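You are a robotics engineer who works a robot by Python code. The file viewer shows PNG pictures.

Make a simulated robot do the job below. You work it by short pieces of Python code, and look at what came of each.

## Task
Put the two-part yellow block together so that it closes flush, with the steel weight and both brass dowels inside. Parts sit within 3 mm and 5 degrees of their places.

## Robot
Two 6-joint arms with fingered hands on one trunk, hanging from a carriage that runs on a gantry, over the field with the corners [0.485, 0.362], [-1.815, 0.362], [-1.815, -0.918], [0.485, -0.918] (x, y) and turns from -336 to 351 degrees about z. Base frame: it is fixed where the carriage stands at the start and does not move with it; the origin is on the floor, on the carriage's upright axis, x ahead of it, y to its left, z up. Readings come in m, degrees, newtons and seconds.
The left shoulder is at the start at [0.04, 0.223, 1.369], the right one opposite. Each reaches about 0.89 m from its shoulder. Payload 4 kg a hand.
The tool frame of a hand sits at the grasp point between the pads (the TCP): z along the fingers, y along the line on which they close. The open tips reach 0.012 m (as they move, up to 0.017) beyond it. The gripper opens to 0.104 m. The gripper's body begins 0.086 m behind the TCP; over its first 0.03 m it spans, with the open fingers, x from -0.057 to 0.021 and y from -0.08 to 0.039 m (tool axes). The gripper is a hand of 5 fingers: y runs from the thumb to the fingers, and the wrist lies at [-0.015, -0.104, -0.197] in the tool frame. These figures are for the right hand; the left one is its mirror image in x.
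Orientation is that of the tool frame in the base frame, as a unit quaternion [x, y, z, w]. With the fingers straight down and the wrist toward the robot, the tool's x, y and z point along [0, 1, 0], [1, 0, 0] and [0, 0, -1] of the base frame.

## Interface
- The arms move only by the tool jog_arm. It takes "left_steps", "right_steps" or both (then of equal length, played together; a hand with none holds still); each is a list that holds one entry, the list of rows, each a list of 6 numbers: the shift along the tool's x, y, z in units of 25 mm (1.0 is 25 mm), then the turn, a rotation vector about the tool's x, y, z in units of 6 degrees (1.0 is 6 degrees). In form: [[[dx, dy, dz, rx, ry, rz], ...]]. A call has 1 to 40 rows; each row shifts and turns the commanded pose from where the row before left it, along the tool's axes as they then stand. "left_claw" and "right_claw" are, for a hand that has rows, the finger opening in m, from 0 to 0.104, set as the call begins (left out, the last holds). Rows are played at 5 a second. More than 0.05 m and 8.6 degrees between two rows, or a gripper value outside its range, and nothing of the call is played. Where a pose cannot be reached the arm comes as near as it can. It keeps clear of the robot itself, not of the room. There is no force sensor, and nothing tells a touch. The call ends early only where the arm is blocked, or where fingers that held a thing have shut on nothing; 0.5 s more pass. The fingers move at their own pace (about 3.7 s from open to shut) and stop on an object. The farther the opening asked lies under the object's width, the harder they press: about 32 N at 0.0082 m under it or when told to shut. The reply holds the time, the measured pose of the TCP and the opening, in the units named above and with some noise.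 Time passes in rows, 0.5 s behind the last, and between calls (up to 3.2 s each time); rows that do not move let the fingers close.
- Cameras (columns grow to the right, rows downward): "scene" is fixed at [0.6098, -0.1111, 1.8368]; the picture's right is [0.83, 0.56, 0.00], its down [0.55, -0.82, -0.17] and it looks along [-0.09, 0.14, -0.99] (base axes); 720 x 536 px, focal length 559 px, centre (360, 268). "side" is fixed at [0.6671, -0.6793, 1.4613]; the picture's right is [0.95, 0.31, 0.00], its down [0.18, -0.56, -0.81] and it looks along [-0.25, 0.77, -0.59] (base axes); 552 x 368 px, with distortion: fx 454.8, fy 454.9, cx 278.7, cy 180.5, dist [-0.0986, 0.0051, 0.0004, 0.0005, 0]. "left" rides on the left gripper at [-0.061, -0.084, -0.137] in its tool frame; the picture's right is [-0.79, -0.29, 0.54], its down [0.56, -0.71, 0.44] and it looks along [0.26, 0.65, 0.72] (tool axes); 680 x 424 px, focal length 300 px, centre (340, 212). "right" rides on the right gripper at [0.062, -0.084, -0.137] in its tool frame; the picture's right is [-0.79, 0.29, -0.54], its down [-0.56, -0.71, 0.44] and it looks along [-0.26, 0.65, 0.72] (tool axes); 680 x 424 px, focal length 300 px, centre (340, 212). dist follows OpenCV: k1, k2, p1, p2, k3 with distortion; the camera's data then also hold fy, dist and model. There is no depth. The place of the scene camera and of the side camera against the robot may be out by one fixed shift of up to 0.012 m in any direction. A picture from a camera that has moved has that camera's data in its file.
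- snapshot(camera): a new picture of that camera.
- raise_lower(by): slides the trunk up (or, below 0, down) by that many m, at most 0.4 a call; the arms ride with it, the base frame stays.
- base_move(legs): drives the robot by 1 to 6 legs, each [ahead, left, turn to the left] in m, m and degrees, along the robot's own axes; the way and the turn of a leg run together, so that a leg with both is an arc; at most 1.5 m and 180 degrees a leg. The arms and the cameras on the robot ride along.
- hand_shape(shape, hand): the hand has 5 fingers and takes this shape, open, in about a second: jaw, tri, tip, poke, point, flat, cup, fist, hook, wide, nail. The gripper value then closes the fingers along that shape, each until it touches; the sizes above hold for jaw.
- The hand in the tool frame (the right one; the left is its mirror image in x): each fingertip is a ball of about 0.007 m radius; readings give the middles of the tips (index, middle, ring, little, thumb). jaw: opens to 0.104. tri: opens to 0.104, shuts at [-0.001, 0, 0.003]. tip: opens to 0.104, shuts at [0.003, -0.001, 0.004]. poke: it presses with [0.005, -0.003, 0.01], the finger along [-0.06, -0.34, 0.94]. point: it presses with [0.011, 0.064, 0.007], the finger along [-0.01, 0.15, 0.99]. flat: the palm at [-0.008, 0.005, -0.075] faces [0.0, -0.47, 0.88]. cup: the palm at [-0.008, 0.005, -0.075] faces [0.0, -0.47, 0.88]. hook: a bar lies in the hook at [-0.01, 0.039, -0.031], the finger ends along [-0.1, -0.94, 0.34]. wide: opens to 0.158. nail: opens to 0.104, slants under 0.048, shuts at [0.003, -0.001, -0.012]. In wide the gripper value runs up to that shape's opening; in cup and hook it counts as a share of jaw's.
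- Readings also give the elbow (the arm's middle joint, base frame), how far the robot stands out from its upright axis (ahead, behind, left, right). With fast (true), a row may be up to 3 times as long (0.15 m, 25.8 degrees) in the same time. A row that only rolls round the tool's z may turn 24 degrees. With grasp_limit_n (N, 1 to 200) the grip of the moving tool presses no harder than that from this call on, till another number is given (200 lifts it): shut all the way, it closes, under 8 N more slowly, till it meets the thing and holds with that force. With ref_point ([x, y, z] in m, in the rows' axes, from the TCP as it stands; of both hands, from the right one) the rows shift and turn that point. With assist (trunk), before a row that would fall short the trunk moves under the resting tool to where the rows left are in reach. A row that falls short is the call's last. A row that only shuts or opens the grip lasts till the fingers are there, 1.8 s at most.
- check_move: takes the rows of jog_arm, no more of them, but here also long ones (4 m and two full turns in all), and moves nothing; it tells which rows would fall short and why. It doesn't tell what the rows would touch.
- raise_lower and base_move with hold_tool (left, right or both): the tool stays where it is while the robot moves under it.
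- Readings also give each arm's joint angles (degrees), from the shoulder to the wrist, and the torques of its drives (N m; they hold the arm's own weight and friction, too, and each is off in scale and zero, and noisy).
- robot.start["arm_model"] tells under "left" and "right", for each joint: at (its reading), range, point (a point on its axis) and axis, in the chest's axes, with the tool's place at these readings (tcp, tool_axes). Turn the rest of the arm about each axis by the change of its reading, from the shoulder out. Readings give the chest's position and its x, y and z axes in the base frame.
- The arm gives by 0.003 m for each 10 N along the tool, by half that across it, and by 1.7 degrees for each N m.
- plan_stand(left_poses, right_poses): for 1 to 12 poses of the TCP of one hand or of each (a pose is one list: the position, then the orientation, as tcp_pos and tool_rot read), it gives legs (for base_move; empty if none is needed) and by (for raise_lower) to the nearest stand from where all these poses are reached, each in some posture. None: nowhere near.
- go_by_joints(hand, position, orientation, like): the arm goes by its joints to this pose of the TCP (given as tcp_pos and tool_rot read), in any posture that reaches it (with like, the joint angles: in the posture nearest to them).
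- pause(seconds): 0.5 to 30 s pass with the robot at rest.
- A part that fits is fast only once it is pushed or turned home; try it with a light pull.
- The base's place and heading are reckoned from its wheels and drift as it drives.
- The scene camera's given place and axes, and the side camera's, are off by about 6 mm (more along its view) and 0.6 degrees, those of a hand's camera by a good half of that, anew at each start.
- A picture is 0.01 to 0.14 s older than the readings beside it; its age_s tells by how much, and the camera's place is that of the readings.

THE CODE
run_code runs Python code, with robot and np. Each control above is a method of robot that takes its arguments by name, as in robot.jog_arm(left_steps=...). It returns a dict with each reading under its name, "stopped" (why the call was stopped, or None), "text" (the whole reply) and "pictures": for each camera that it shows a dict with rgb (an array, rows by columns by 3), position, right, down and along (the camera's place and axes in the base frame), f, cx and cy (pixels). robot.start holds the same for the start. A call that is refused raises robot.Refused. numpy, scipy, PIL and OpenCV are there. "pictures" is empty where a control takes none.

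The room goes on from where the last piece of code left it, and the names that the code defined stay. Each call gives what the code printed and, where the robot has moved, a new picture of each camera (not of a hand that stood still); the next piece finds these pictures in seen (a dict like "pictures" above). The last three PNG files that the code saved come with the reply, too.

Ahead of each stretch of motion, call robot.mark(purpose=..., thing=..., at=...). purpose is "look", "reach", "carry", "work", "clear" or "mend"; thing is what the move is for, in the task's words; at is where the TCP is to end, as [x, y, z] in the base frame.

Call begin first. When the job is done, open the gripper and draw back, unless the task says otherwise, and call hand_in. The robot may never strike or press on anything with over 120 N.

Request:
begin()

```text
The code runs in /workdir/runs/start0.
clock: 0.0
left_tcp_pos: [0.5916, 0.4244, 1.0606]
left_tool_rot: [0.707, 0.707, 0.0, 0.0]
left_opening: 0.1037
left_shape: jaw
left_fingertips: [[-0.0106, 0.058, 0.0034], [0.0104, 0.0583, 0.0039], [0.0312, 0.0592, -0.0003], [0.0554, 0.0549, -0.0177], [-0.0003, -0.0585, 0.0015]]
left_joint angles: [27.9, 26.5, 0.0, 95.4, 26.2, -85.7, 2.5]
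left_joint torques: [20.56, 6.53, 0.69, 7.27, -0.55, 0.92, 0.03]
left_elbow: [0.2111, 0.3774, 1.1118]
right_tcp_pos: [0.4903, -0.3844, 1.0594]
right_tool_rot: [0.707, 0.707, 0.0, 0.0]
right_opening: 0.1039
right_shape: jaw
right_fingertips: [[0.0108, 0.0578, 0.0027], [-0.0098, 0.0589, 0.0042], [-0.0309, 0.0588, 0.0], [-0.0555, 0.0557, -0.0181], [-0.0011, -0.0591, 0.0021]]
right_joint angles: [8.6, 34.1, 0.0, 121.9, 29.5, -88.9, 17.2]
right_joint torques: [11.31, 9.57, -1.22, 5.8, -0.85, 0.75, -0.19]
right_elbow: [0.112, -0.4162, 1.0911]
trunk travel left (down, up): [-0.622, 0.178]
robot x, y, heading: [0.0013, 0.0039, 0.2]
stands out: [0.668, 0.094, 0.487, 0.491]
chest position: [0.0006, 0.0002, 1.3686]
chest axes: [[1.0, 0.0, 0.0], [0.0, 1.0, 0.0], [0.0, 0.0, 1.0]]
at 0 s; pictures: scene, right, left, side
```

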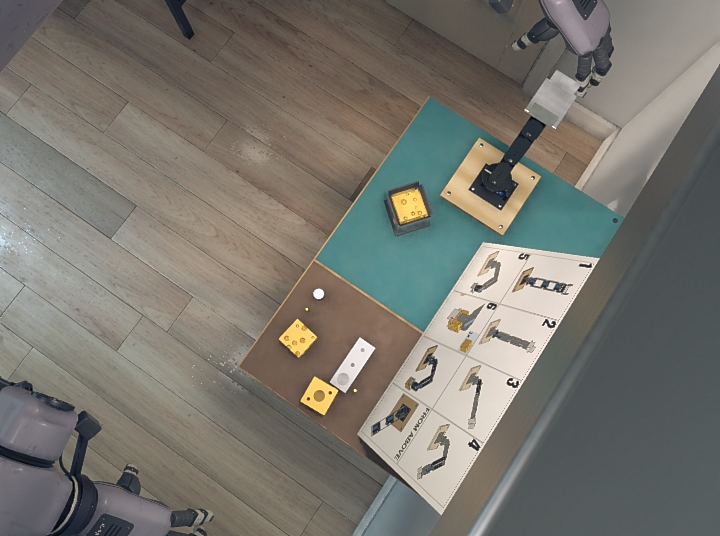

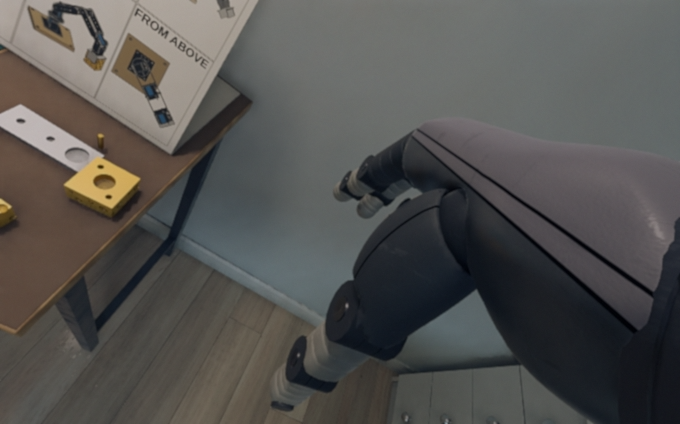

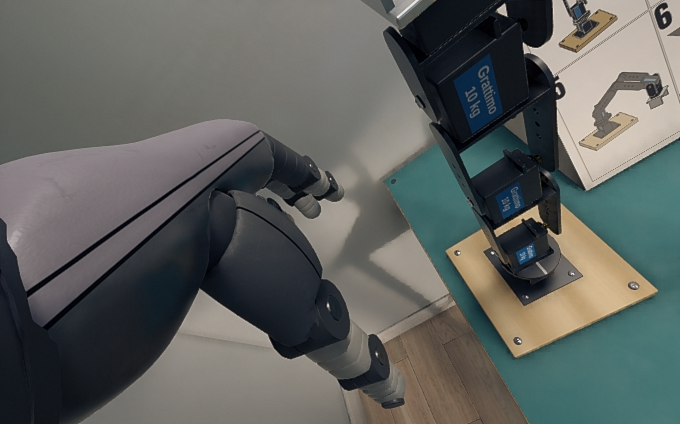

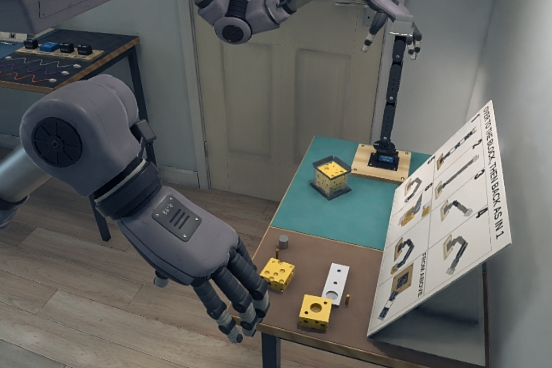

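```python
from PIL import Image
import cv2, os
S=robot.start
print(S.keys())
for k,v in S['pictures'].items():
    print(k,{a:b for a,b in v.items() if a!='rgb'})
print(S['arm_model'])
def crop(p,box,s,name):
    im=Image.fromarray(p['rgb'] if isinstance(p,dict) else p).crop(box)
    im=im.resize((im.width*s,im.height*s),Image.BICUBIC); im.save(name)
crop(S['pictures']['scene'],(260,270,400,430),7,'a.png')
crop(S['pictures']['side'],(245,220,375,345),8,'b.png')
crop(S['pictures']['right'],(0,90,170,250),6,'c.png')
```

```text
dict_keys(['stopped', 'text', 'clock', 'left_tcp_pos', 'left_tool_rot', 'left_opening', 'left_shape', 'left_fingertips', 'left_joint angles', 'left_joint torques', 'left_elbow', 'right_tcp_pos', 'right_tool_rot', 'right_opening', 'right_shape', 'right_fingertips', 'right_joint angles', 'right_joint torques', 'right_elbow', 'trunk travel left (down, up)', 'robot x, y, heading', 'stands out', 'chest position', 'chest axes', 'pictures', 'arm_model'])
scene {'position': array([ 0.6098, -0.1111,  1.8368]), 'right': array([0.8282, 0.5604, 0.    ]), 'down': array([ 0.5525, -0.8166, -0.167 ]), 'along': array([-0.0936,  0.1383, -0.986 ]), 'f': 559.4, 'cx': 360.0, 'cy': 268.0, 'age_s': 0.036}
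right {'position': array([ 0.4058, -0.3225,  1.197 ]), 'right': array([ 0.2883, -0.7881,  0.5439]), 'down': array([-0.7058, -0.5587, -0.4355]), 'along': array([ 0.6471, -0.2584, -0.7173]), 'f': 300.2, 'cx': 340.0, 'cy': 212.0, 'age_s': 0.048}
left {'position': array([0.5098, 0.3632, 1.1974]), 'right': array([-0.2883, -0.7893, -0.5422]), 'down': array([-0.7058,  0.5578, -0.4366]), 'along': array([ 0.647 ,  0.2568, -0.718 ]), 'f': 300.2, 'cx': 340.0, 'cy': 212.0, 'age_s': 0.025}
side {'position': array([ 0.6671, -0.6793,  1.4613]), 'right': array([0.9505, 0.3106, 0.    ]), 'down': array([ 0.1834, -0.5612, -0.8071]), 'along': array([-0.2507,  0.7671, -0.5905]), 'f': 454.8, 'cx': 278.7, 'cy': 180.5, 'fy': 454.9, 'dist': array([-0.0986,  0.0051,  0.0004,  0.0005,  0.    ]), 'model': 'radial', 'age_s': 0.021}
{'left': {'at': [27.91, 26.52, 0.0, 95.4, 26.18, -85.74, 2.45], 'range': [[-66.0, 170.0], [-23.0, 147.0], [0.0, 0.0], [2.0, 144.0], [-164.0, 164.0], [-115.0, 115.0], [-172.0, 172.0]], 'point': [[0.04, 0.1524, 0.0], [0.04, 0.223, 0.0], [0.0832, 0.2691, -0.0816], [0.2109, 0.3767, -0.2579], [0.3091, 0.386, -0.227], [0.4876, 0.4397, -0.1119], [0.5208, 0.4397, -0.1558]], 'axis': [[0.0, -1.0, 0.0], [0.8837, 0.0, 0.4681], [0.0, 0.0, 0.0], [0.209, -0.8948, -0.3946], [-0.8404, 0.042, -0.5404], [-0.0331, -0.9991, -0.0262], [-0.602, -0.001, 0.7985]], 'slides': [False, False, False, False, False, False, False], 'tcp': [0.5921, 0.4249, -0.3091], 'tool_axes': [[-0.0011, 1.0, 0.0004], [1.0, 0.0011, 0.0002], [0.0002, 0.0004, -1.0]]}, 'right': {'at': [8.64, 34.09, 0.0, 121.86, 29.55, -88.94, 17.17], 'range': [[-66.0, 170.0], [-23.0, 147.0], [0.0, 0.0], [2.0, 144.0], [-164.0, 164.0], [-115.0, 115.0], [-172.0, 172.0]], 'point': [[0.04, -0.1523, 0.0], [0.04, -0.223, 0.0], [0.0528, -0.2808, -0.0845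], [0.1127, -0.4159, -0.2772], [0.2082, -0.401, -0.2405], [0.3856, -0.3987, -0.1118], [0.4187, -0.3987, -0.1558]], 'axis': [[0.0, -1.0, 0.0], [-0.9887, 0.0, -0.1502], [0.0, 0.0, 0.0], [-0.0842, -0.8282, 0.5541], [0.7741, 0.2958, 0.5597], [0.2362, -0.9552, 0.1782], [0.6016, -0.0003, -0.7988]], 'slides': [False, False, False, False, False, False, False], 'tcp': [0.49, -0.3838, -0.3091], 'tool_axes': [[-0.0003, 1.0, -0.0006], [1.0, 0.0003, -0.0002], [-0.0002, -0.0006, -1.0]]}}
at 0 s; pictures: a.png, b.png, c.png
```

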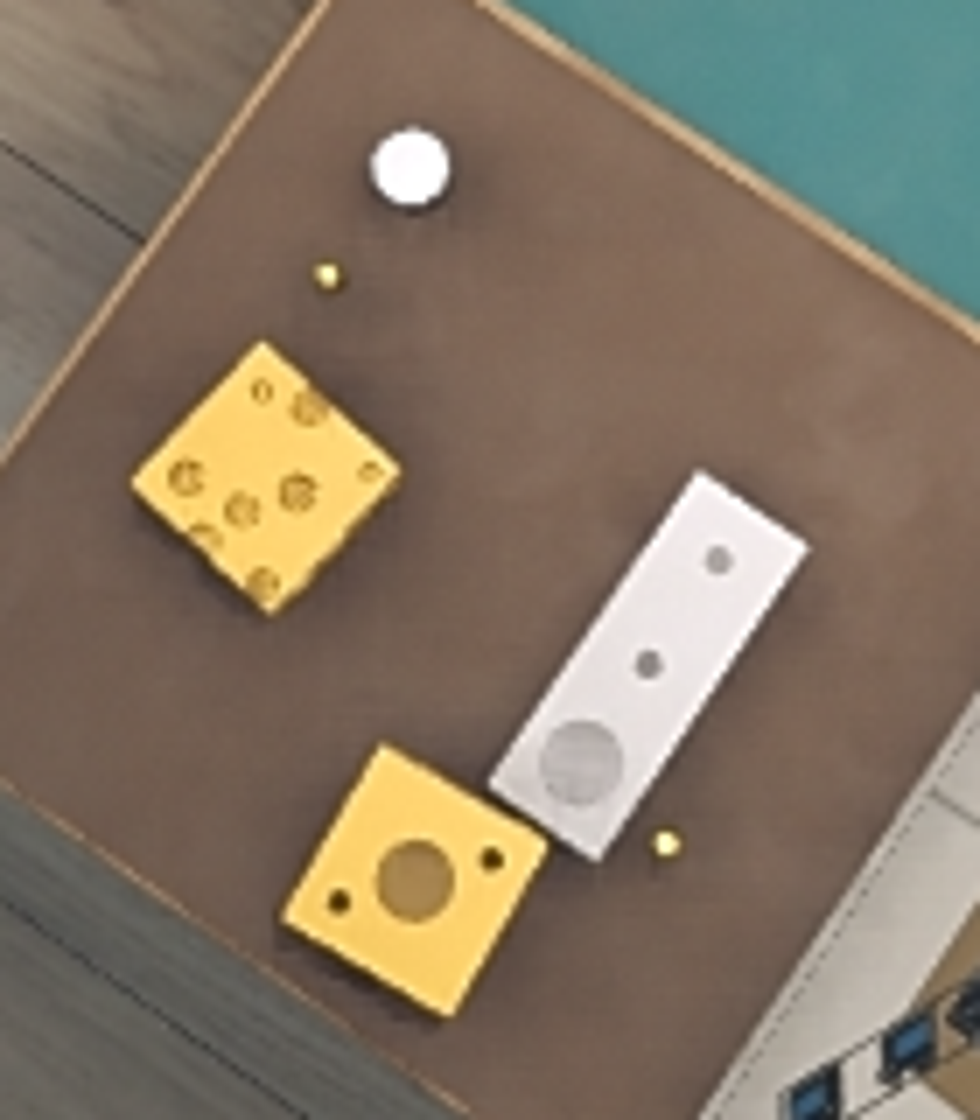

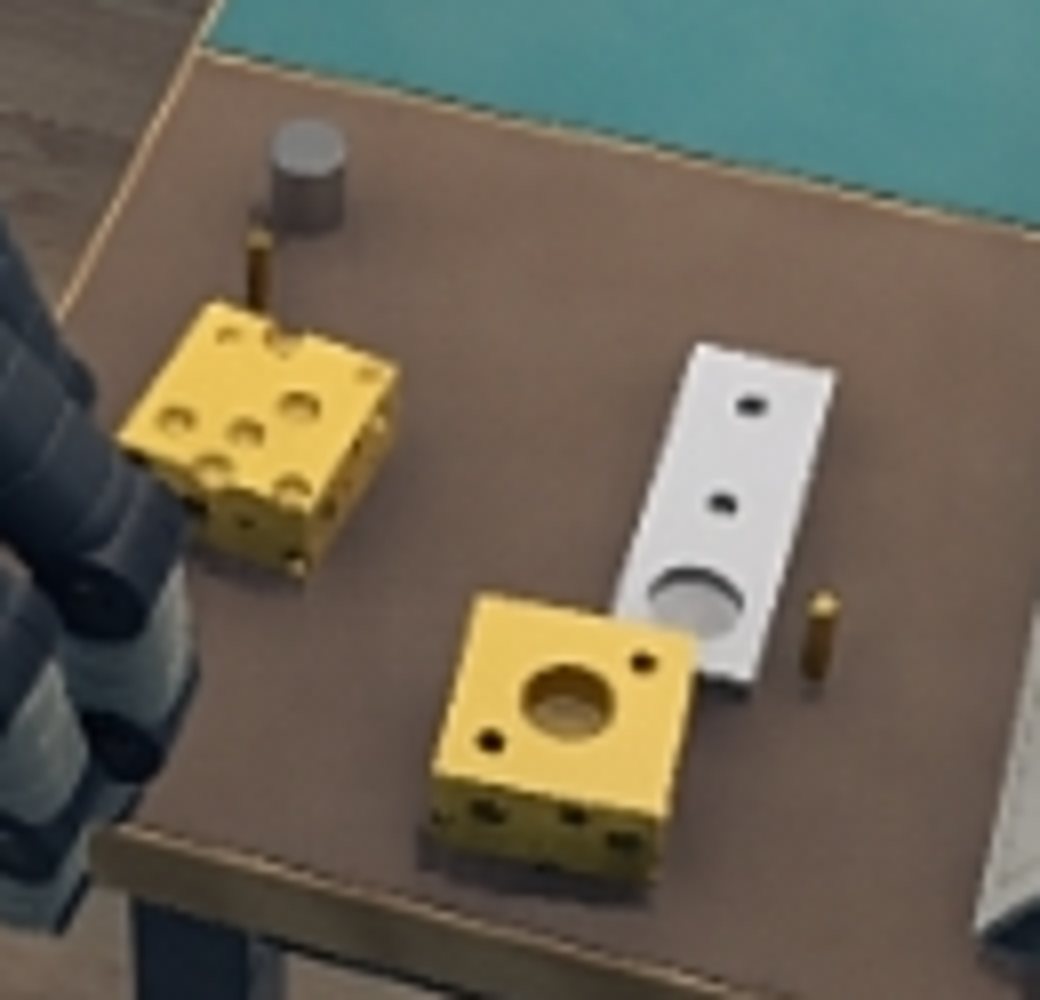

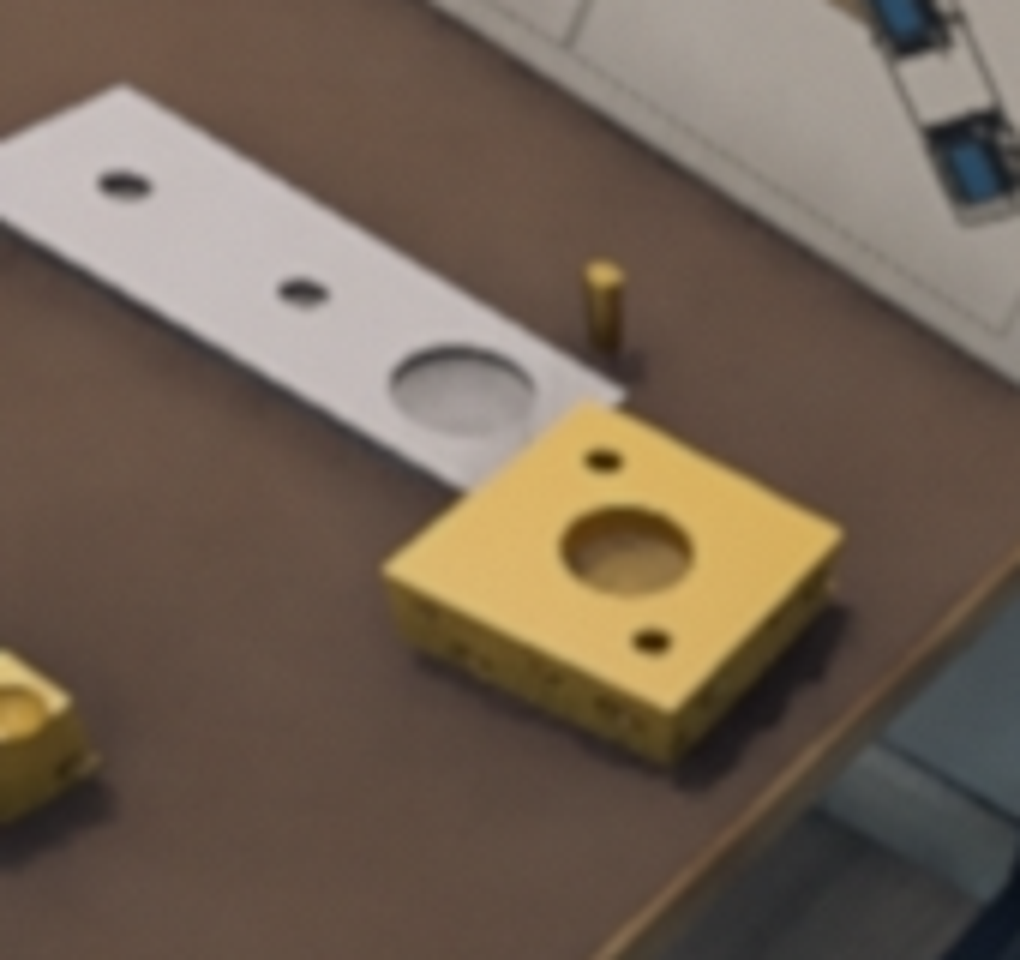

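```python
def snap(cam,n=1):
    ims=[];
    for i in range(n):
        r=robot.snapshot(camera=cam); p=r['pictures'][cam]; ims.append(p['rgb'].astype(float))
    p=dict(p); p['avg']=np.mean(ims,0); p['rgb']=np.clip(p['avg']+.5,0,255).astype(np.uint8); p['r']={k:v for k,v in r.items() if k!='pictures'}
    return p
P0={c:snap(c,6) for c in ['scene','side','right']}
print(P0['right']['r'])
crop(P0['scene'],(350,160,600,520),4,'a.png')
crop(P0['side'],(290,90,530,350),5,'b.png')
crop(P0['scene'],(260,270,400,430),8,'c.png')
```

```text
{'stopped': None, 'text': 'taken', 'taken': ''}
at 0 s; pictures: a.png, b.png, c.png
```

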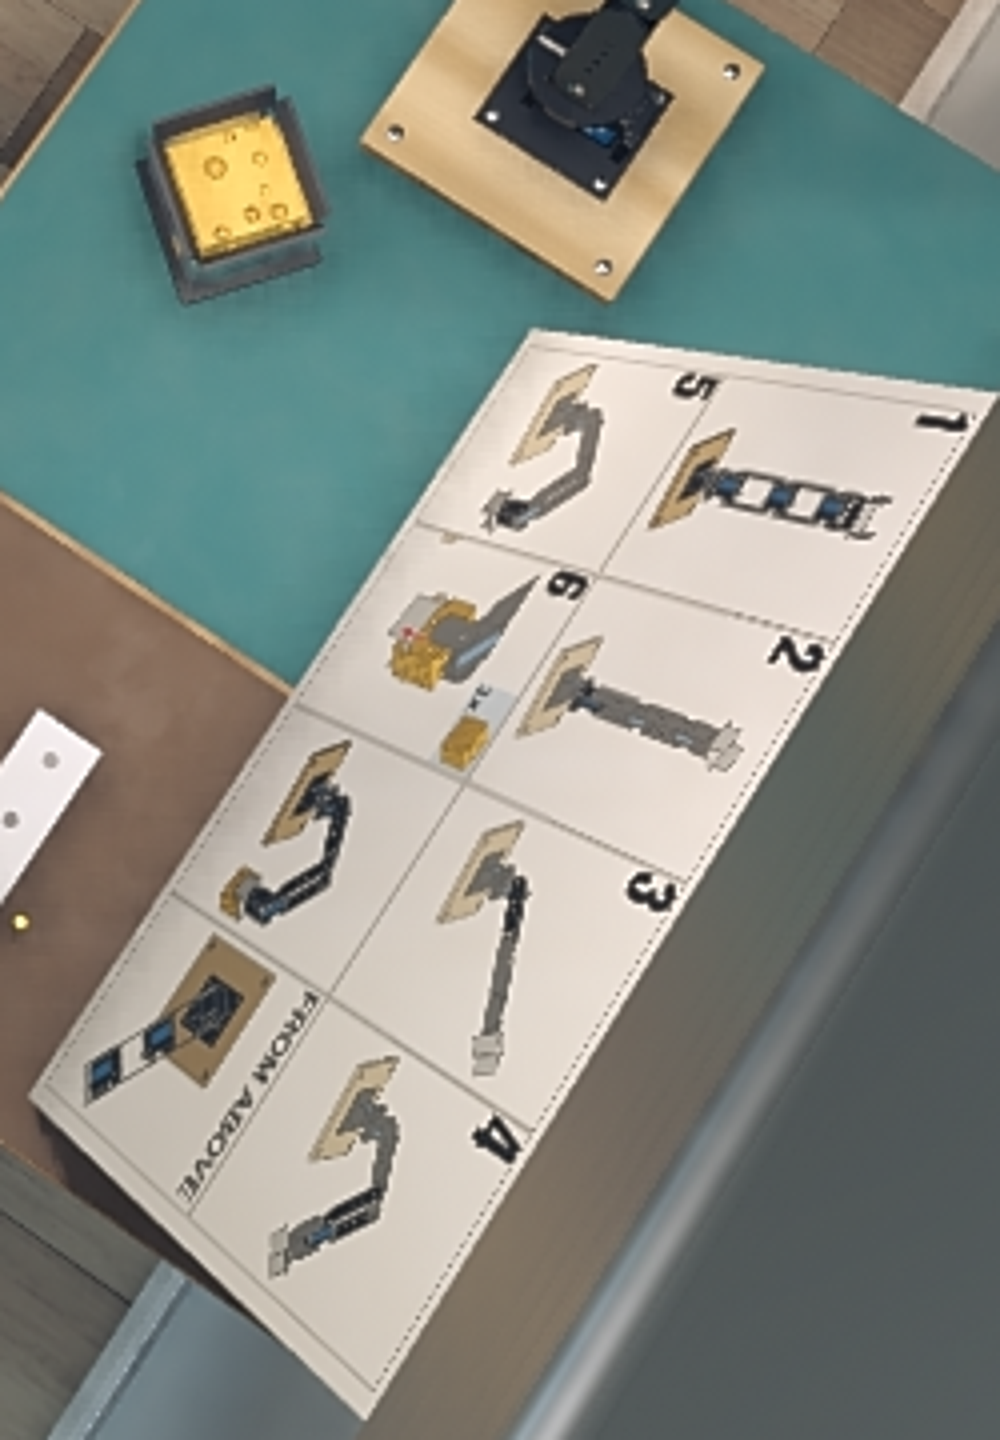

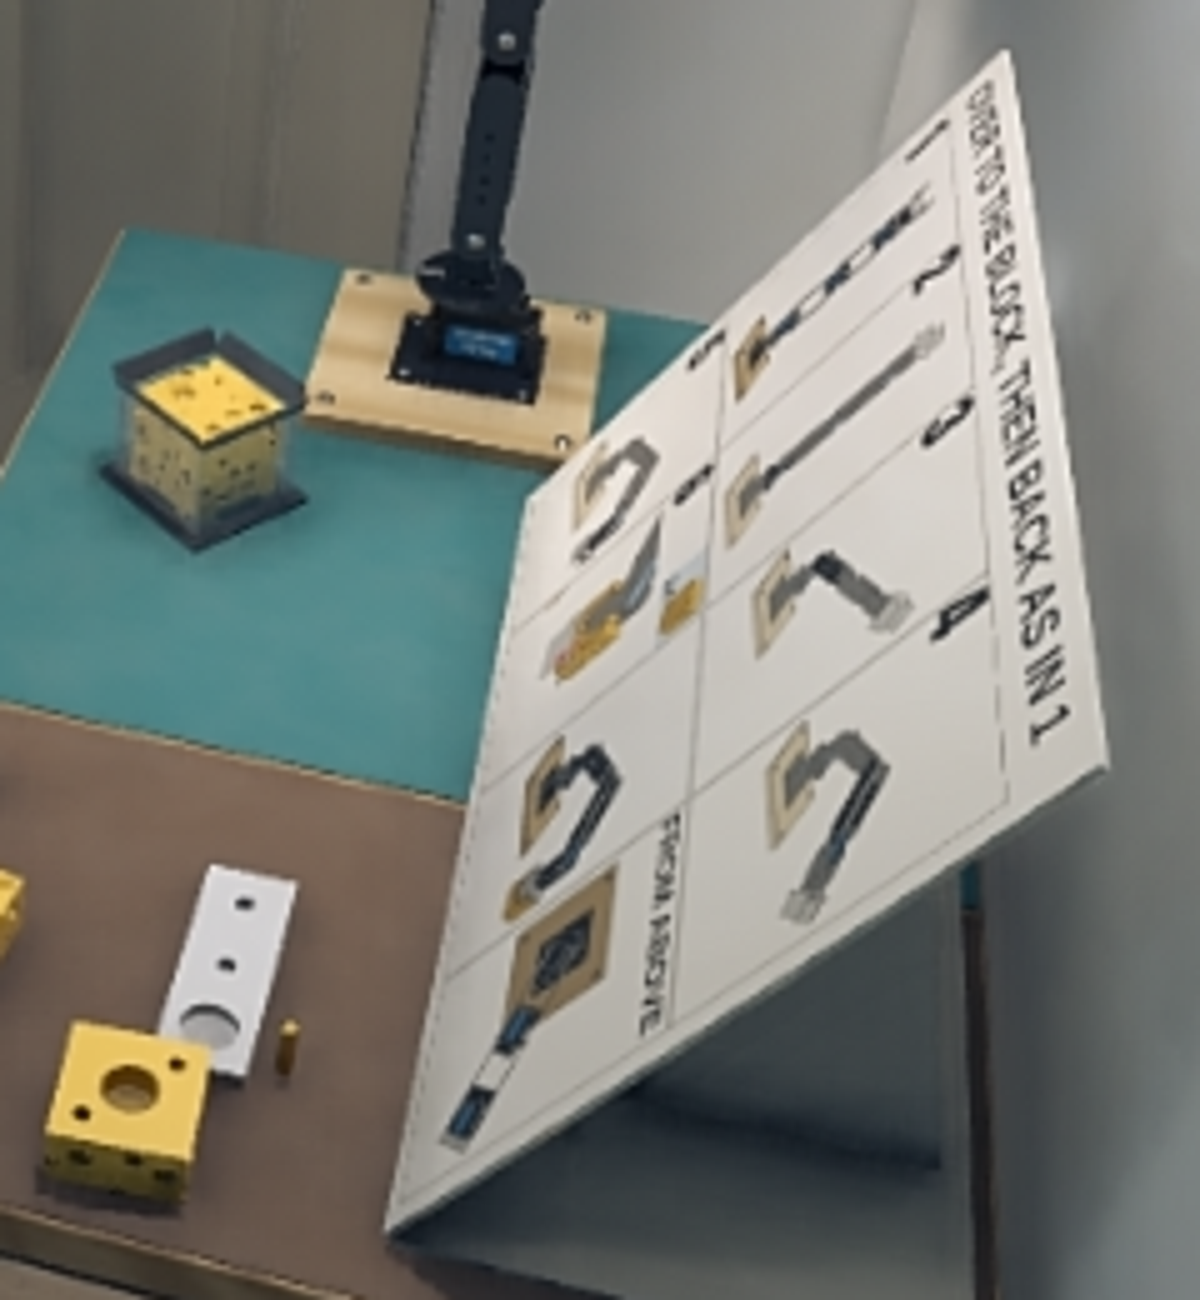

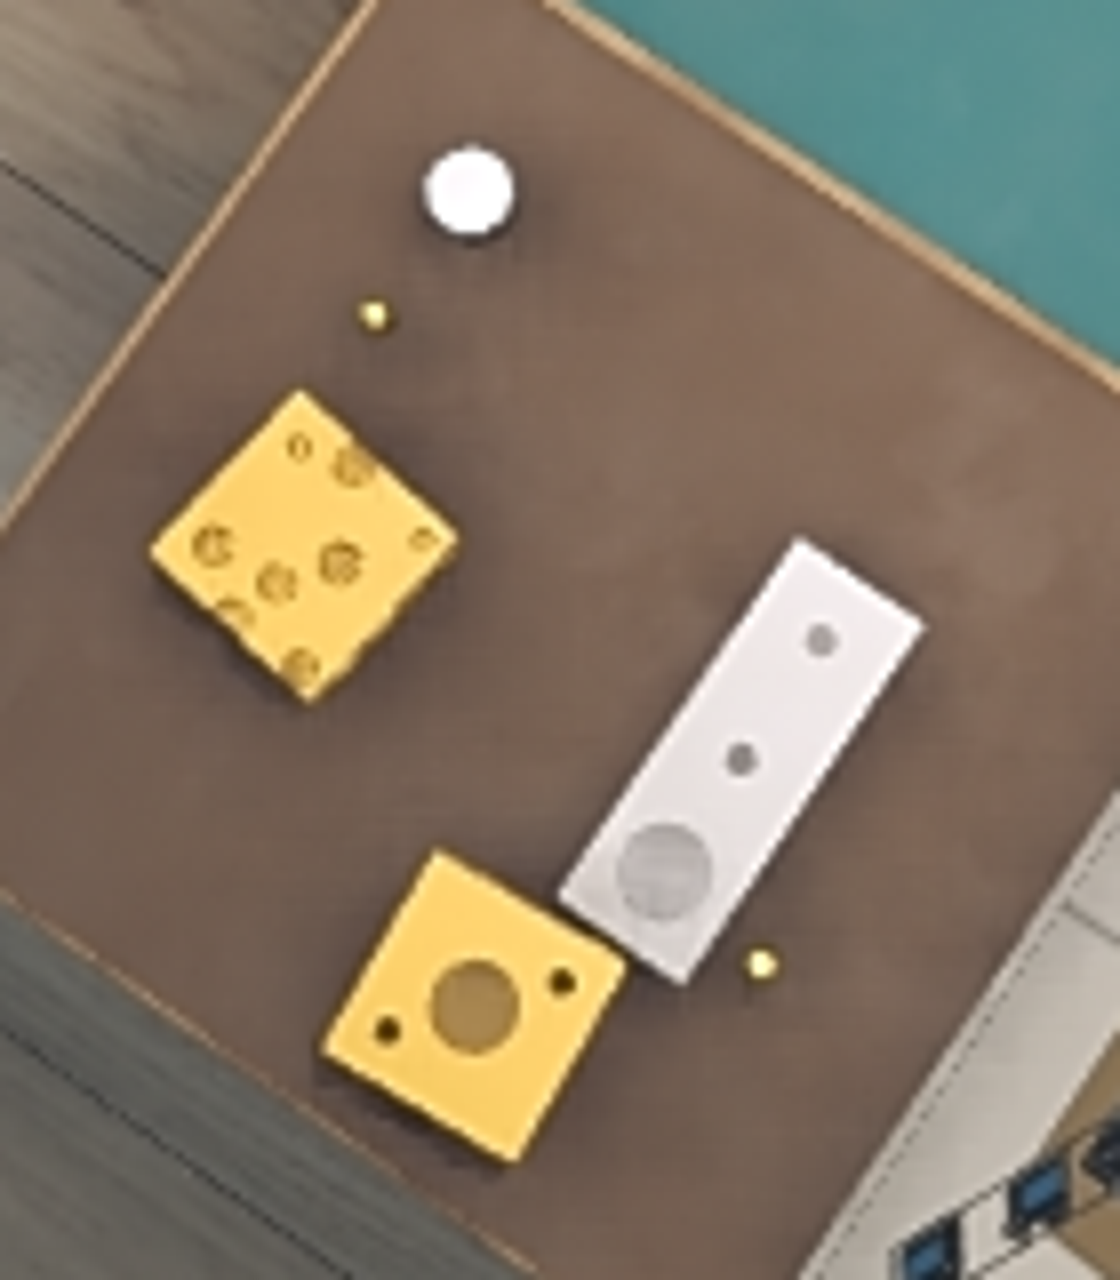

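```python
from scipy.spatial.transform import Rotation as Rot
from scipy.optimize import least_squares
np.set_printoptions(precision=4,suppress=True,linewidth=160)
def camR(p):
    R=np.array([p['right'],p['down'],p['along']]).T
    u,s,vt=np.linalg.svd(R); return u@vt
def ray(p,uv):
    f=p['f'];fy=p.get('fy',f)
    if 'dist' in p:
        K=np.array([[f,0,p['cx']],[0,fy,p['cy']],[0,0,1]])
        x,y=cv2.undistortPoints(np.array([[uv]],float),K,np.array(p['dist']))[0,0]
    else: x,y=(uv[0]-p['cx'])/f,(uv[1]-p['cy'])/fy
    d=camR(p)@np.array([x,y,1]); return np.array(p['position']),d/np.linalg.norm(d)
def proj(p,X):
    X=np.atleast_2d(X); c=(X-p['position'])@camR(p)
    x=c[:,0]/c[:,2];y=c[:,1]/c[:,2]
    if 'dist' in p:
        k1,k2,p1,p2,k3=p['dist'];r2=x*x+y*y;g=1+k1*r2+k2*r2*r2+k3*r2**3
        x,y=x*g+2*p1*x*y+p2*(r2+2*x*x),y*g+p1*(r2+2*y*y)+2*p2*x*y
    return np.stack([p['f']*x+p['cx'],p.get('fy',p['f'])*y+p['cy']],1)
def onz(p,uv,z):
    o,d=ray(p,uv); return o+d*(z-o[2])/d[2]
def tri(obs):
    A=np.zeros((3,3));b=np.zeros(3)
    for p,uv in obs:
        o,d=ray(p,uv);M=np.eye(3)-np.outer(d,d);A+=M;b+=M@o
    X=np.linalg.solve(A,b)
    return X,[np.round(proj(p,X)[0]-uv,1) for p,uv in obs]
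sc=lambda x,y:(260+x/8,270+y/8)
sd=lambda x,y:(245+x/8,220+y/8)
rr=lambda x,y:(x/6,90+y/6)
F={
'B_nl':dict(scene=sc(436,848),side=sd(478,594),right=rr(383,570)),
'B_fl':dict(scene=sc(628,964),side=sd(702,632),right=rr(590,398)),
'B_fr':dict(scene=sc(515,1166),side=sd(667,815),right=rr(845,535)),
'B_nr':dict(scene=sc(320,1048),side=sd(432,770),right=rr(673,713)),
'B_c':dict(scene=sc(475,1006),side=sd(568,702),right=rr(627,551)),
'B_h1':dict(scene=sc(387,1030),side=sd(491,741),right=rr(651,641)),
'B_h2':dict(scene=sc(562,982),side=sd(643,662),right=rr(603,461)),
'D2':dict(scene=sc(761,964),side=sd(824,603),right=rr(604,273)),
'D1':dict(scene=sc(374,314),side=sd(259,238)),
'W':dict(scene=sc(469,190),side=sd(308,146)),
'T1':dict(scene=sc(300,388),side=sd(215,300)),
'T2':dict(scene=sc(460,539),side=sd(400,366)),
'T3':dict(scene=sc(309,705),side=sd(307,508),right=rr(72,704)),
'T4':dict(scene=sc(149,551),side=sd(116,438)),
'P1':dict(scene=sc(799,536),side=sd(697,343)),
'P2':dict(scene=sc(926,626),side=sd(836,371),right=rr(125,85)),
'P3':dict(scene=sc(683,987),side=sd(753,682),right=rr(627,395)),
'Ph1':dict(scene=sc(821,639),side=sd(751,405),right=rr(125,185)),
'Ph2':dict(scene=sc(741,759),side=sd(722,503),right=rr(303,292)),
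'Ph3':dict(scene=sc(664,871),side=sd(696,604),right=rr(462,391)),
'D2b':dict(side=sd(815,676),right=rr(606,343)),
'B_nrb':dict(side=sd(432,838),right=rr(672,766)),
'tabc':dict(scene=(240,368),side=sd(95,822),right=(17,333)),
}
for k,o in F.items():
    X,e=tri([(P0[c],uv) for c,uv in o.items()]); print(k,X,e)
```

```text
B_nl [ 0.5493 -0.1694  0.8338] [array([-1.5, -5. ]), array([ 0.5, -0.2]), array([11.4, -0.4])]
B_fl [ 0.5981 -0.1655  0.8328] [array([-1.3, -5.5]), array([0.2, 0.4]), array([10. , -0.7])]
B_fr [ 0.602  -0.2138  0.8319] [array([-1. , -6.2]), array([0.3, 0.5]), array([ 9.7, -0.6])]
B_nr [ 0.5528 -0.2178  0.8337] [array([-1.1, -5.5]), array([ 0.5, -0.1]), array([10.7, -0.5])]
B_c [ 0.5754 -0.1915  0.8328] [array([-1.3, -5.7]), array([0.5, 0. ]), array([10.7, -0.3])]
B_h1 [ 0.5626 -0.2064  0.8332] [array([-1.2, -5.7]), array([ 0.5, -0.1]), array([11. , -0.3])]
B_h2 [ 0.5881 -0.1767  0.833 ] [array([-1.4, -5.7]), array([0.5, 0.1]), array([10.6, -0.3])]
D2 [ 0.6221 -0.149   0.8327] [array([-1.4, -5.6]), array([0.4, 0.3]), array([ 9.9, -0.1])]
D1 [ 0.4747 -0.0871  0.8407] [array([-1.9, -0.8]), array([1.9, 0.3])]
W [ 0.4762 -0.0523  0.84  ] [array([-2. , -0.9]), array([1.9, 0.3])]
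T1 [ 0.4709 -0.1098  0.8407] [array([-1.7, -0.7]), array([1.7, 0.3])]
T2 [ 0.519  -0.1172  0.8416] [array([-2. , -0.9]), array([2.1, 0.3])]
T3 [ 0.5074 -0.1601  0.8371] [array([-2.1, -5. ]), array([ 0.7, -0.3]), array([14.4, -1.4])]
T4 [ 0.4639 -0.158   0.8412] [array([-1.8, -0.8]), array([1.9, 0.3])]
P1 [ 0.5802 -0.074   0.8258] [array([-1.9, -1. ]), array([2. , 0.3])]
P2 [ 0.6104 -0.0685  0.8195] [array([-2.2, -5.2]), array([0.5, 0.6]), array([10.9, -0.6])]
P3 [ 0.6105 -0.1632  0.818 ] [array([-1.4, -5.8]), array([0.4, 0.3]), array([10.1, -0.4])]
Ph1 [ 0.593  -0.0843  0.8193] [array([-2. , -4.9]), array([0.4, 0.3]), array([11.1, -0.3])]
Ph2 [ 0.593  -0.1159  0.8193] [array([-1.8, -5.2]), array([0.4, 0.2]), array([10.9, -0.4])]
Ph3 [ 0.5932 -0.1452  0.8179] [array([-1.4, -5.4]), array([0.1, 0.1]), array([10.8, -0.4])]
D2b [ 0.6213 -0.1378  0.7961] [array([ 0.4, -0.5]), array([0.4, 0.9])]
B_nrb [ 0.5509 -0.2075  0.7968] [array([ 0.4, -0.4]), array([0.2, 0.9])]
tabc [ 0.4432 -0.2286  0.7912] [array([ 9.3, -3.1]), array([-19.3,  -2.9]), array([ 30.1, -20.1])]
at 0 s; pictures: none, as the robot has not moved
```

```python
for i in range(4):
    r=robot.snapshot(camera='right');p=r['pictures']['right'];print(p['position'],p['right'],p['along'],p['rgb'][100:102,50,:].ravel())
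P0['left']=snap('left',6)
crop(P0['scene'],(100,450,230,536),8,'a.png')
crop(P0['side'],(180,250,290,355),9,'b.png')
crop(P0['right'],(250,130,450,424),4,'c.png')
def tips(r,h='right'):
    R=Rot.from_quat(r[h+'_tool_rot']); return R.apply(r[h+'_fingertips'])+r[h+'_tcp_pos']
for c in ['scene','side','right']: print(c,proj(P0[c],tips(S)))
for c in ['scene','side','left']: print(c,proj(P0[c],tips(S,'left')))
```

```text
[ 0.4058 -0.3225  1.197 ] [ 0.2883 -0.7881  0.5439] [ 0.6471 -0.2584 -0.7173] [112  89  74 111  88  73]
[ 0.4058 -0.3225  1.197 ] [ 0.2883 -0.7881  0.5439] [ 0.6471 -0.2584 -0.7173] [112  89  73 113  90  73]
[ 0.4058 -0.3225  1.197 ] [ 0.2883 -0.7881  0.5439] [ 0.6471 -0.2584 -0.7173] [110  87  73 109  86  72]
[ 0.4058 -0.3225  1.197 ] [ 0.2883 -0.7881  0.5439] [ 0.6471 -0.2584 -0.7173] [115  91  76 115  90  76]
scene [[209.8937 503.1909]
 [201.5245 517.078 ]
 [190.8709 532.1052]
 [172.9721 552.0217]
 [134.1765 459.3024]]
side [[262.4225 300.0404]
 [257.0094 315.5024]
 [249.8249 328.6687]
 [237.2004 336.6879]
 [164.4306 281.8828]]
right [[347.2613 196.2725]
 [369.1936 212.8431]
 [395.1898 226.813 ]
 [438.6364 239.1192]
 [297.0613 388.4103]]
scene [[578.4928  83.352 ]
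 [585.6114  72.8497]
 [594.2371  61.0827]
 [604.8095  40.7675]
 [515.9546  37.4073]]
side [[412.3929  60.2317]
 [413.1221  57.4568]
 [414.3669  53.0195]
 [414.4157  42.9389]
 [365.3541  52.0839]]
left [[333.7718 198.4058]
 [310.5237 215.5411]
 [284.2083 228.3674]
 [241.5441 242.2523]
 [386.6379 391.8964]]
at 0 s; pictures: a.png, b.png, c.png
```

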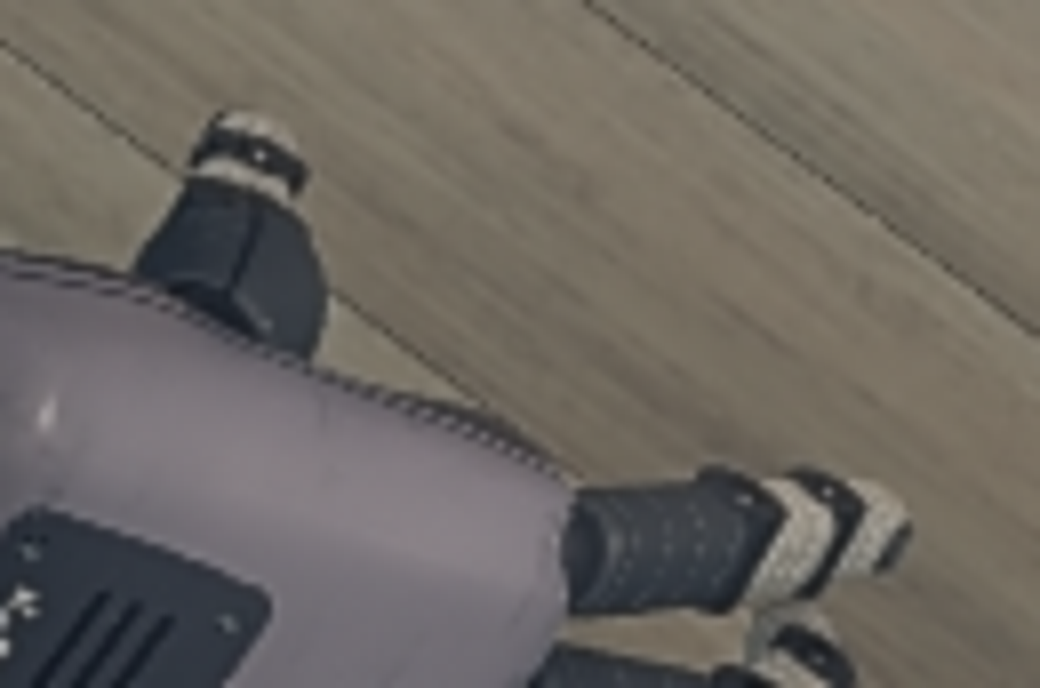

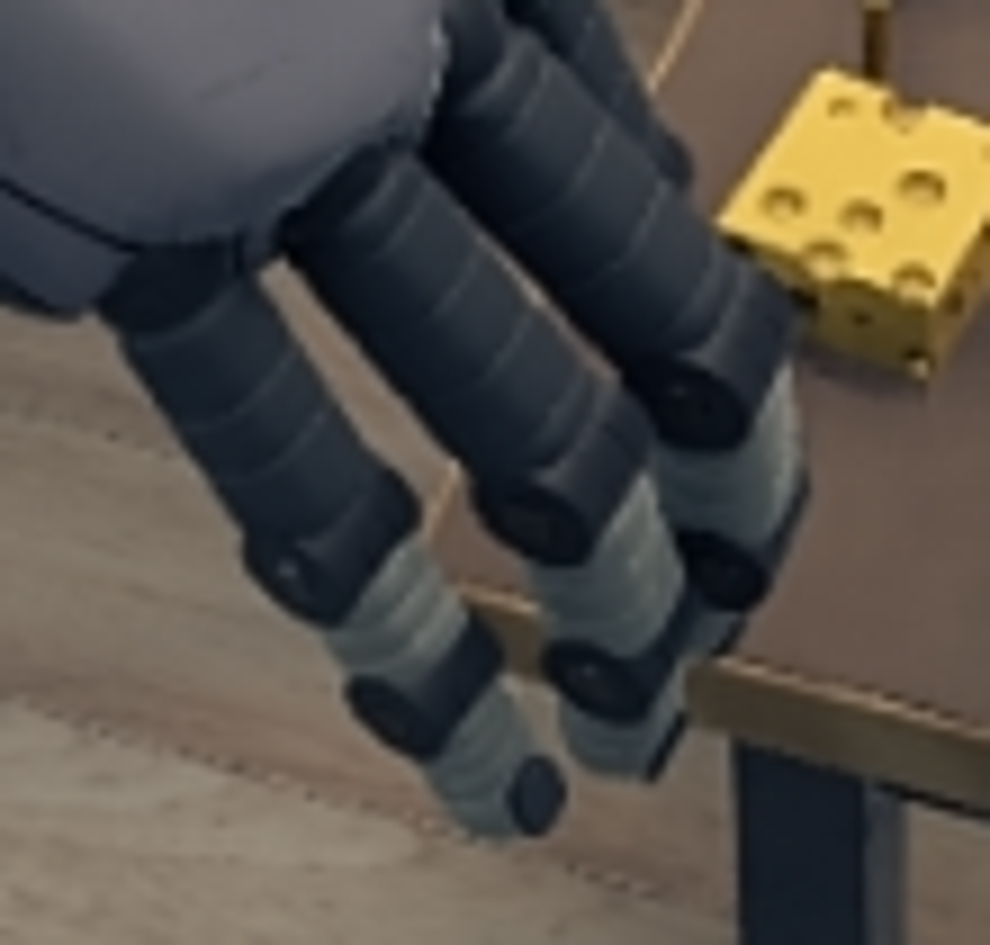

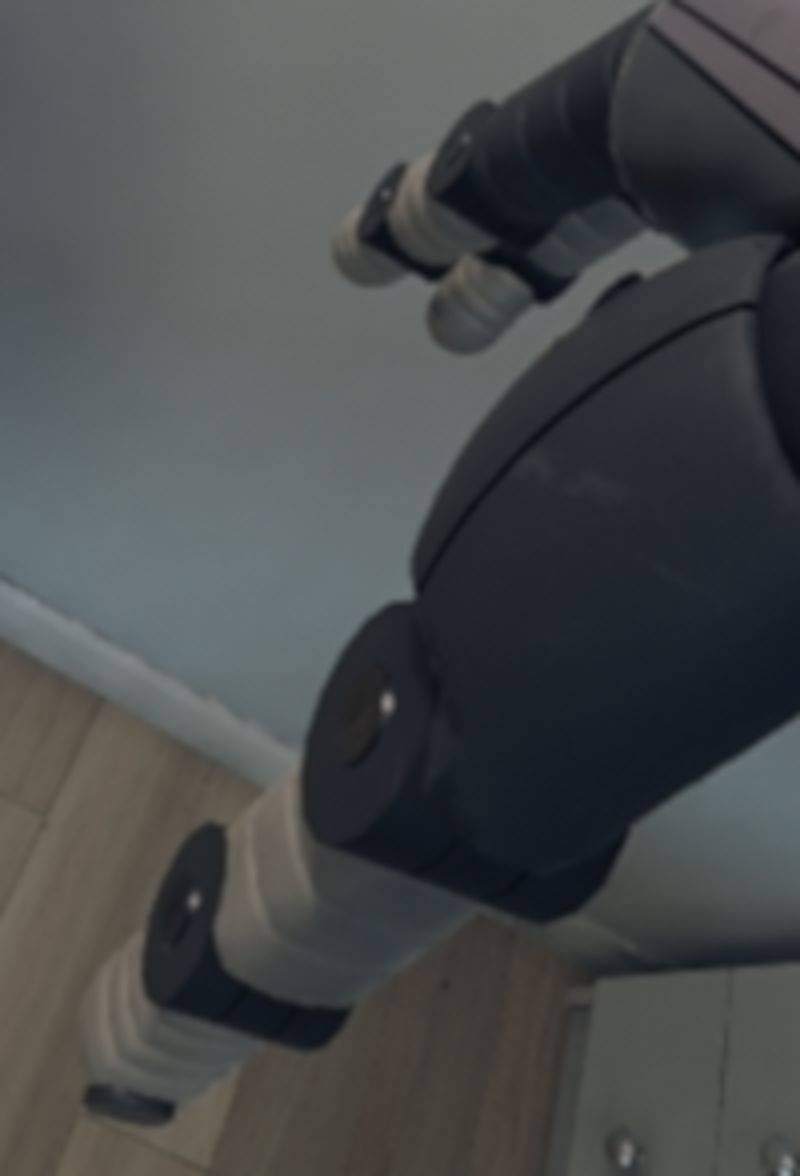

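```python
def adj(p,d):
    # d: shift in camera axes (3), rotvec in camera axes (3)
    q=dict(p);R=camR(p);q['position']=np.array(p['position'])+R@d[:3]
    R2=R@Rot.from_rotvec(d[3:]).as_matrix();q['right'],q['down'],q['along']=R2.T;return q
names=[k for k in F if k!='tabc']
X0=np.array([tri([(P0[c],uv) for c,uv in F[k].items()])[0] for k in names])
tr=tips(S);tl=tips(S,'left')
known=[('right',tr[0],(342,192.5)),('right',tr[1],(366,209.3)),('right',tr[4],(287,391)),
('scene',tr[0],(208,515.6)),('side',tr[3],(180+505/9,250+790/9)),('side',tr[2],(180+615/9,250+730/9)),('scene',tl[4],(517.5,45.5))]
def res(x):
    C={c:adj(P0[c],x[6*i:6*i+6]) for i,c in enumerate(['scene','side','right'])}
    X=x[18:].reshape(-1,3);r=[]
    for k,Xk in zip(names,X):
        for c,uv in F[k].items(): r+=list((proj(C[c],Xk)[0]-uv)/0.4)
    for c,Xk,uv in known: r+=list((proj(C[c],Xk)[0]-uv)/1.0)
    r+=list(x[:18]/np.array([.009]*3+[.008]*3+[.009]*3+[.008]*3+[.003]*3+[.005]*3))
    return np.array(r)
s=least_squares(res,np.r_[np.zeros(18),X0.ravel()],x_scale=0.001)
print(s.cost,s.x[:18].reshape(3,6))
cal={c:s.x[6*i:6*i+6] for i,c in enumerate(['scene','side','right'])}
XX=dict(zip(names,s.x[18:].reshape(-1,3)))
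for k in names: print(k,XX[k])
C={c:adj(P0[c],cal[c]) for c in cal}
for n,a,b in [('bd_bot_r',(357.5,434.5),(367,336.5)),('bd_top_r',(441.5,514.5),(511.5,243)),('bd_bot_l',(483,242.5),(395.5,189.5))]:
    print(n,tri([(C['scene'],a),(C['side'],b)]))
```

```text
14.34190480895817 [[-0.001  -0.0085  0.0065  0.0058  0.0007 -0.0018]
 [ 0.0007 -0.0023  0.0071 -0.0069  0.0019  0.005 ]
 [ 0.004   0.0021  0.0048  0.0008 -0.0036  0.0008]]
B_nl [ 0.5483 -0.1634  0.8232]
B_fl [ 0.5973 -0.16    0.8228]
B_fr [ 0.6008 -0.2088  0.8229]
B_nr [ 0.5515 -0.2127  0.8241]
B_c [ 0.5743 -0.186   0.823 ]
B_h1 [ 0.5613 -0.2009  0.8235]
B_h2 [ 0.5872 -0.171   0.8232]
D2 [ 0.6214 -0.1433  0.8231]
D1 [ 0.4681 -0.0736  0.8229]
W [ 0.4696 -0.0384  0.822 ]
T1 [ 0.4642 -0.0966  0.8229]
T2 [ 0.513  -0.1042  0.8236]
T3 [ 0.5056 -0.1529  0.8244]
T4 [ 0.457  -0.1454  0.8236]
P1 [ 0.5753 -0.0602  0.8067]
P2 [ 0.6099 -0.061   0.808 ]
P3 [ 0.6096 -0.1573  0.8079]
Ph1 [ 0.5925 -0.077   0.8079]
Ph2 [ 0.5923 -0.109   0.8083]
Ph3 [ 0.5923 -0.1388  0.8072]
D2b [ 0.6221 -0.1424  0.7976]
B_nrb [ 0.552  -0.2121  0.7997]
bd_bot_r (array([ 0.6678, -0.2046,  0.8047]), [array([-0.1, -0.1]), array([0.1, 0. ])])
bd_top_r (array([ 0.8098, -0.2024,  1.0617]), [array([6.7, 6.2]), array([-9.3, -0.7])])
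bd_bot_l (array([0.6675, 0.2159, 0.8045]), [array([0.1, 0. ]), array([-0.1, -0. ])])
at 0 s; pictures: none, as the robot has not moved
```

```python
R0=Rot.from_matrix(np.array([[0,1,0],[1,0,0],[0,0,-1.]]).T)
def Ryaw(a): return Rot.from_euler('z',a,degrees=True)*R0
cmd={'p':np.array([0.4901,-0.3842,1.0596]),'R':R0}
def rows_from(poses,p=None,R=None):
    p=cmd['p'] if p is None else p;R=cmd['R'] if R is None else R;rows=[]
    for q,Q in poses:
        rows.append([float(v) for v in np.r_[R.inv().apply(q-p)/0.025,np.degrees((R.inv()*Q).as_rotvec())/6]]);p,R=q,Q
    return rows
def ease(n):
    t=np.arange(1,n+1)/n; return 0.35*t+0.65*(3*t*t-2*t**3)
def path(q,Q=None,n=8,via=()):
    # Bezier curve through control points
    from math import comb
    Q=cmd['R'] if Q is None else Q
    cp=[cmd['p']]+[np.array(v,float) for v in via]+[np.array(q,float)];m=len(cp)-1
    rv=(cmd['R'].inv()*Q).as_rotvec()
    return [(sum(comb(m,i)*s**i*(1-s)**(m-i)*cp[i] for i in range(m+1)),cmd['R']*Rot.from_rotvec(rv*s)) for s in ease(n)]
LOG=[]
def show(r):
    print('t',r.get('clock'),'stopped',r['stopped'],'tcp',r['right_tcp_pos'],'cmd',cmd['p'],'rot err',np.degrees((cmd['R'].inv()*Rot.from_quat(r['right_tool_rot'])).as_rotvec()).round(2),'open',r['right_opening'])
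    print(' tips',r['right_fingertips']);print(' q',r['right_joint angles'],'tq',r['right_joint torques'],'chest',r['chest position'])
def play(poses,**kw):
    global last
    r=robot.jog_arm(right_steps=[rows_from(poses)],**kw)
    if r['stopped'] is None: cmd['p'],cmd['R']=np.array(poses[-1][0]),poses[-1][1]
    else: print(r['text'])
    last=r;LOG.append((dict(cmd),{k:v for k,v in r.items() if k!='pictures'}));show(r);return r
def chk(poses): print(robot.check_move(right_steps=[rows_from(poses)])['text'])
A=np.array
chk([(A([0.555,-0.26,0.90]),Ryaw(0)),(A([0.621,-0.143,0.86]),Ryaw(-30)),(A([0.621,-0.143,0.82]),Ryaw(-30)),(A([0.561,-0.2,0.83]),Ryaw(-30)),(A([0.468,-0.07,0.82]),Ryaw(-30)),(A([0.468,-0.038,0.82]),Ryaw(-41)),(A([0.574,-0.186,0.83]),Ryaw(-41))])
def camat(p,R):
    q=dict(C['right']);Rs=R0;q['position']=p+R.apply(Rs.inv().apply(C['right']['position']-A([0.4901,-0.3842,1.0596])))
    q['right'],q['down'],q['along']=((R*Rs.inv()).as_matrix()@camR(C['right'])).T;return q
for p,a in [([0.56,-0.26,0.89],0),([0.58,-0.25,0.89],0),([0.621,-0.143,0.85],-30),([0.621,-0.143,0.85],0)]:
    q=camat(A(p),Ryaw(a));print(p,{k:tuple(proj(q,XX[k])[0].round().astype(int).tolist()) for k in ['B_nl','B_fl','B_fr','B_nr','D2','D1','W','T3','P1']})
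```

```text
right hand would fall short: row 2, 3, 4, 5, 6, 7 (row 2: the arm would meet the robot's body; short by 0.08 m and 17.0 degrees; another posture of the arm reaches the last pose; with assist the robot looks for a place from which the rows are in reach)
right fingertips at the last pose, as now bent (base frame): [[0.625, -0.215, 0.827], [0.612, -0.232, 0.827], [0.598, -0.248, 0.831], [0.579, -0.263, 0.849], [0.529, -0.147, 0.828]]
[0.56, -0.26, 0.89] {'B_nl': (138, 239), 'B_fl': (184, 184), 'B_fr': (247, 218), 'B_nr': (215, 276), 'D2': (184, 149), 'D1': (-272, 277), 'W': (-404, 220), 'T3': (56, 293), 'P1': (6, 125)}
[0.58, -0.25, 0.89] {'B_nl': (130, 276), 'B_fl': (179, 212), 'B_fr': (245, 246), 'B_nr': (212, 312), 'D2': (179, 174), 'D1': (-333, 346), 'W': (-485, 288), 'T3': (39, 342), 'P1': (-10, 154)}
[0.621, -0.143, 0.85] {'B_nl': (354, 418), 'B_fl': (336, 324), 'B_fr': (394, 314), 'B_nr': (416, 393), 'D2': (308, 284), 'D1': (132, 858), 'W': (-73, 1017), 'T3': (352, 534), 'P1': (132, 400)}
[0.621, -0.143, 0.85] {'B_nl': (288, 439), 'B_fl': (317, 335), 'B_fr': (382, 365), 'B_nr': (370, 467), 'D2': (308, 285), 'D1': (-191, 721), 'W': (-397, 681), 'T3': (219, 568), 'P1': (118, 291)}
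at 0 s; pictures: scene, side
```

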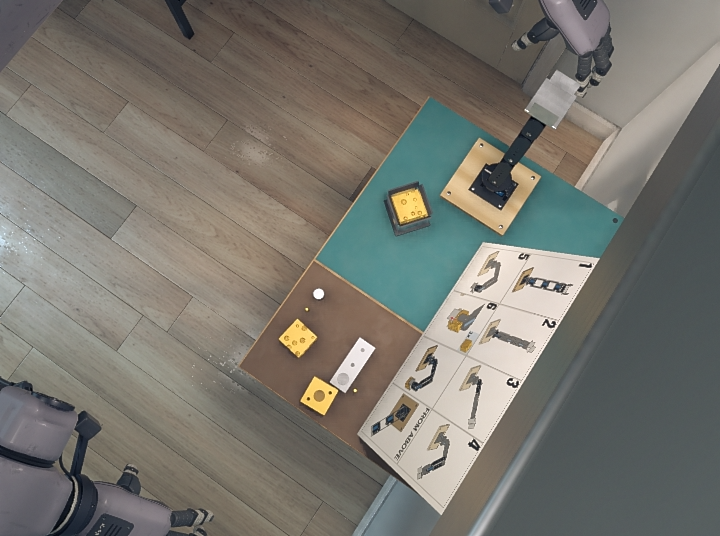

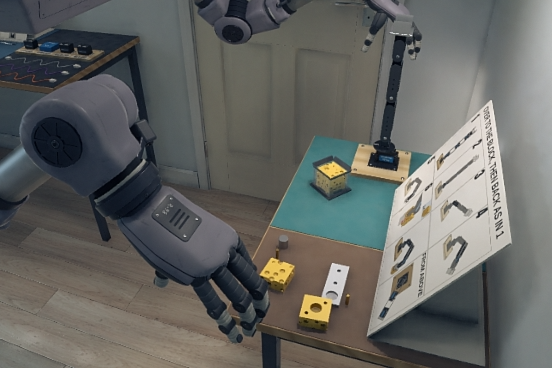

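```python
def pose(p,a): return [float(v) for v in list(p)+list(Ryaw(a).as_quat())]
for a in [0,20,45]:
    print(a);chk([(A([0.555,-0.26,0.90]),Ryaw(a)),(A([0.561,-0.2,0.83]),Ryaw(a)),(A([0.621,-0.143,0.82]),Ryaw(a)),(A([0.485,-0.125,0.82]),Ryaw(a)),(A([0.468,-0.07,0.82]),Ryaw(a)),(A([0.468,-0.038,0.82]),Ryaw(a))])
for a in [0,-20,-40]:
    r=robot.plan_stand(right_poses=[pose([0.621,-0.143,0.82],a),pose([0.561,-0.2,0.83],a),pose([0.468,-0.07,0.82],a),pose([0.468,-0.038,0.82],a),pose([0.468,-0.038,0.87],a),pose([0.485,-0.125,0.81],-9),pose([0.574,-0.186,0.84],4)])
    print(a,r['text'])
for uv in [(400,12),(450,42),(520,82),(600,137)]: print(onz(C['scene'],uv,0))
for uv in [(210,188),(280,200)]: print(onz(C['side'],uv,0))
print('toy top',tri([(C['scene'],(553,99)),(C['side'],(402,25))]))
```

```text
0
right hand would fall short: row 3, 4, 5, 6 (row 3: the arm would meet the robot's body; short by 0.053 m and 0.0 degrees; no clear posture reaches the last pose from here; it does with the tool turned by [21.0, -21.0, 0.0] degrees about the base axes; with assist the robot looks for a place from which the rows are in reach)
right fingertips at the last pose, as now bent (base frame): [[0.526, -0.027, 0.817], [0.527, -0.048, 0.816], [0.527, -0.069, 0.82], [0.523, -0.093, 0.838], [0.409, -0.038, 0.818]]
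20
right hand would fall short: row 4, 5, 6 (row 4: the arm would meet the robot's body; short by 0.1 m and 0.0 degrees; no clear posture reaches the last pose from here; it does with the tool turned by [14.0, 5.0, 0.0] degrees about the base axes; with assist the robot looks for a place from which the rows are in reach)
right fingertips at the last pose, as now bent (base frame): [[0.519, -0.008, 0.817], [0.527, -0.027, 0.816], [0.534, -0.047, 0.82], [0.538, -0.071, 0.838], [0.412, -0.058, 0.818]]
45
right hand would fall short: row 5, 6 (row 5: the arm would meet the robot's body; short by 0.057 m and 0.0 degrees; another posture of the arm reaches the last pose; with assist the robot looks for a place from which the rows are in reach)
right fingertips at the last pose, as now bent (base frame): [[0.501, 0.011, 0.817], [0.517, -0.003, 0.816], [0.531, -0.018, 0.82], [0.546, -0.038, 0.838], [0.426, -0.079, 0.818]]
0 legs: [[0.15, 0.225, 0.0]]
by: 0.0
-20 legs: [[0.0, 0.0, 30.0]]
by: 0.0
-40 legs: [[0.075, 0.15, 0.0]]
by: 0.0
[0.0167 1.0214 0.    ]
[0.23   1.0231 0.    ]
[0.5176 1.032  0.    ]
[0.8543 1.0122 0.    ]
[-0.2661  1.0243  0.    ]
[0.1167 1.0409 0.    ]
toy top (array([0.6201, 0.3169, 1.1594]), [array([0.4, 0.2]), array([-0.3, -0. ])])
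at 0 s; pictures: scene, side
```

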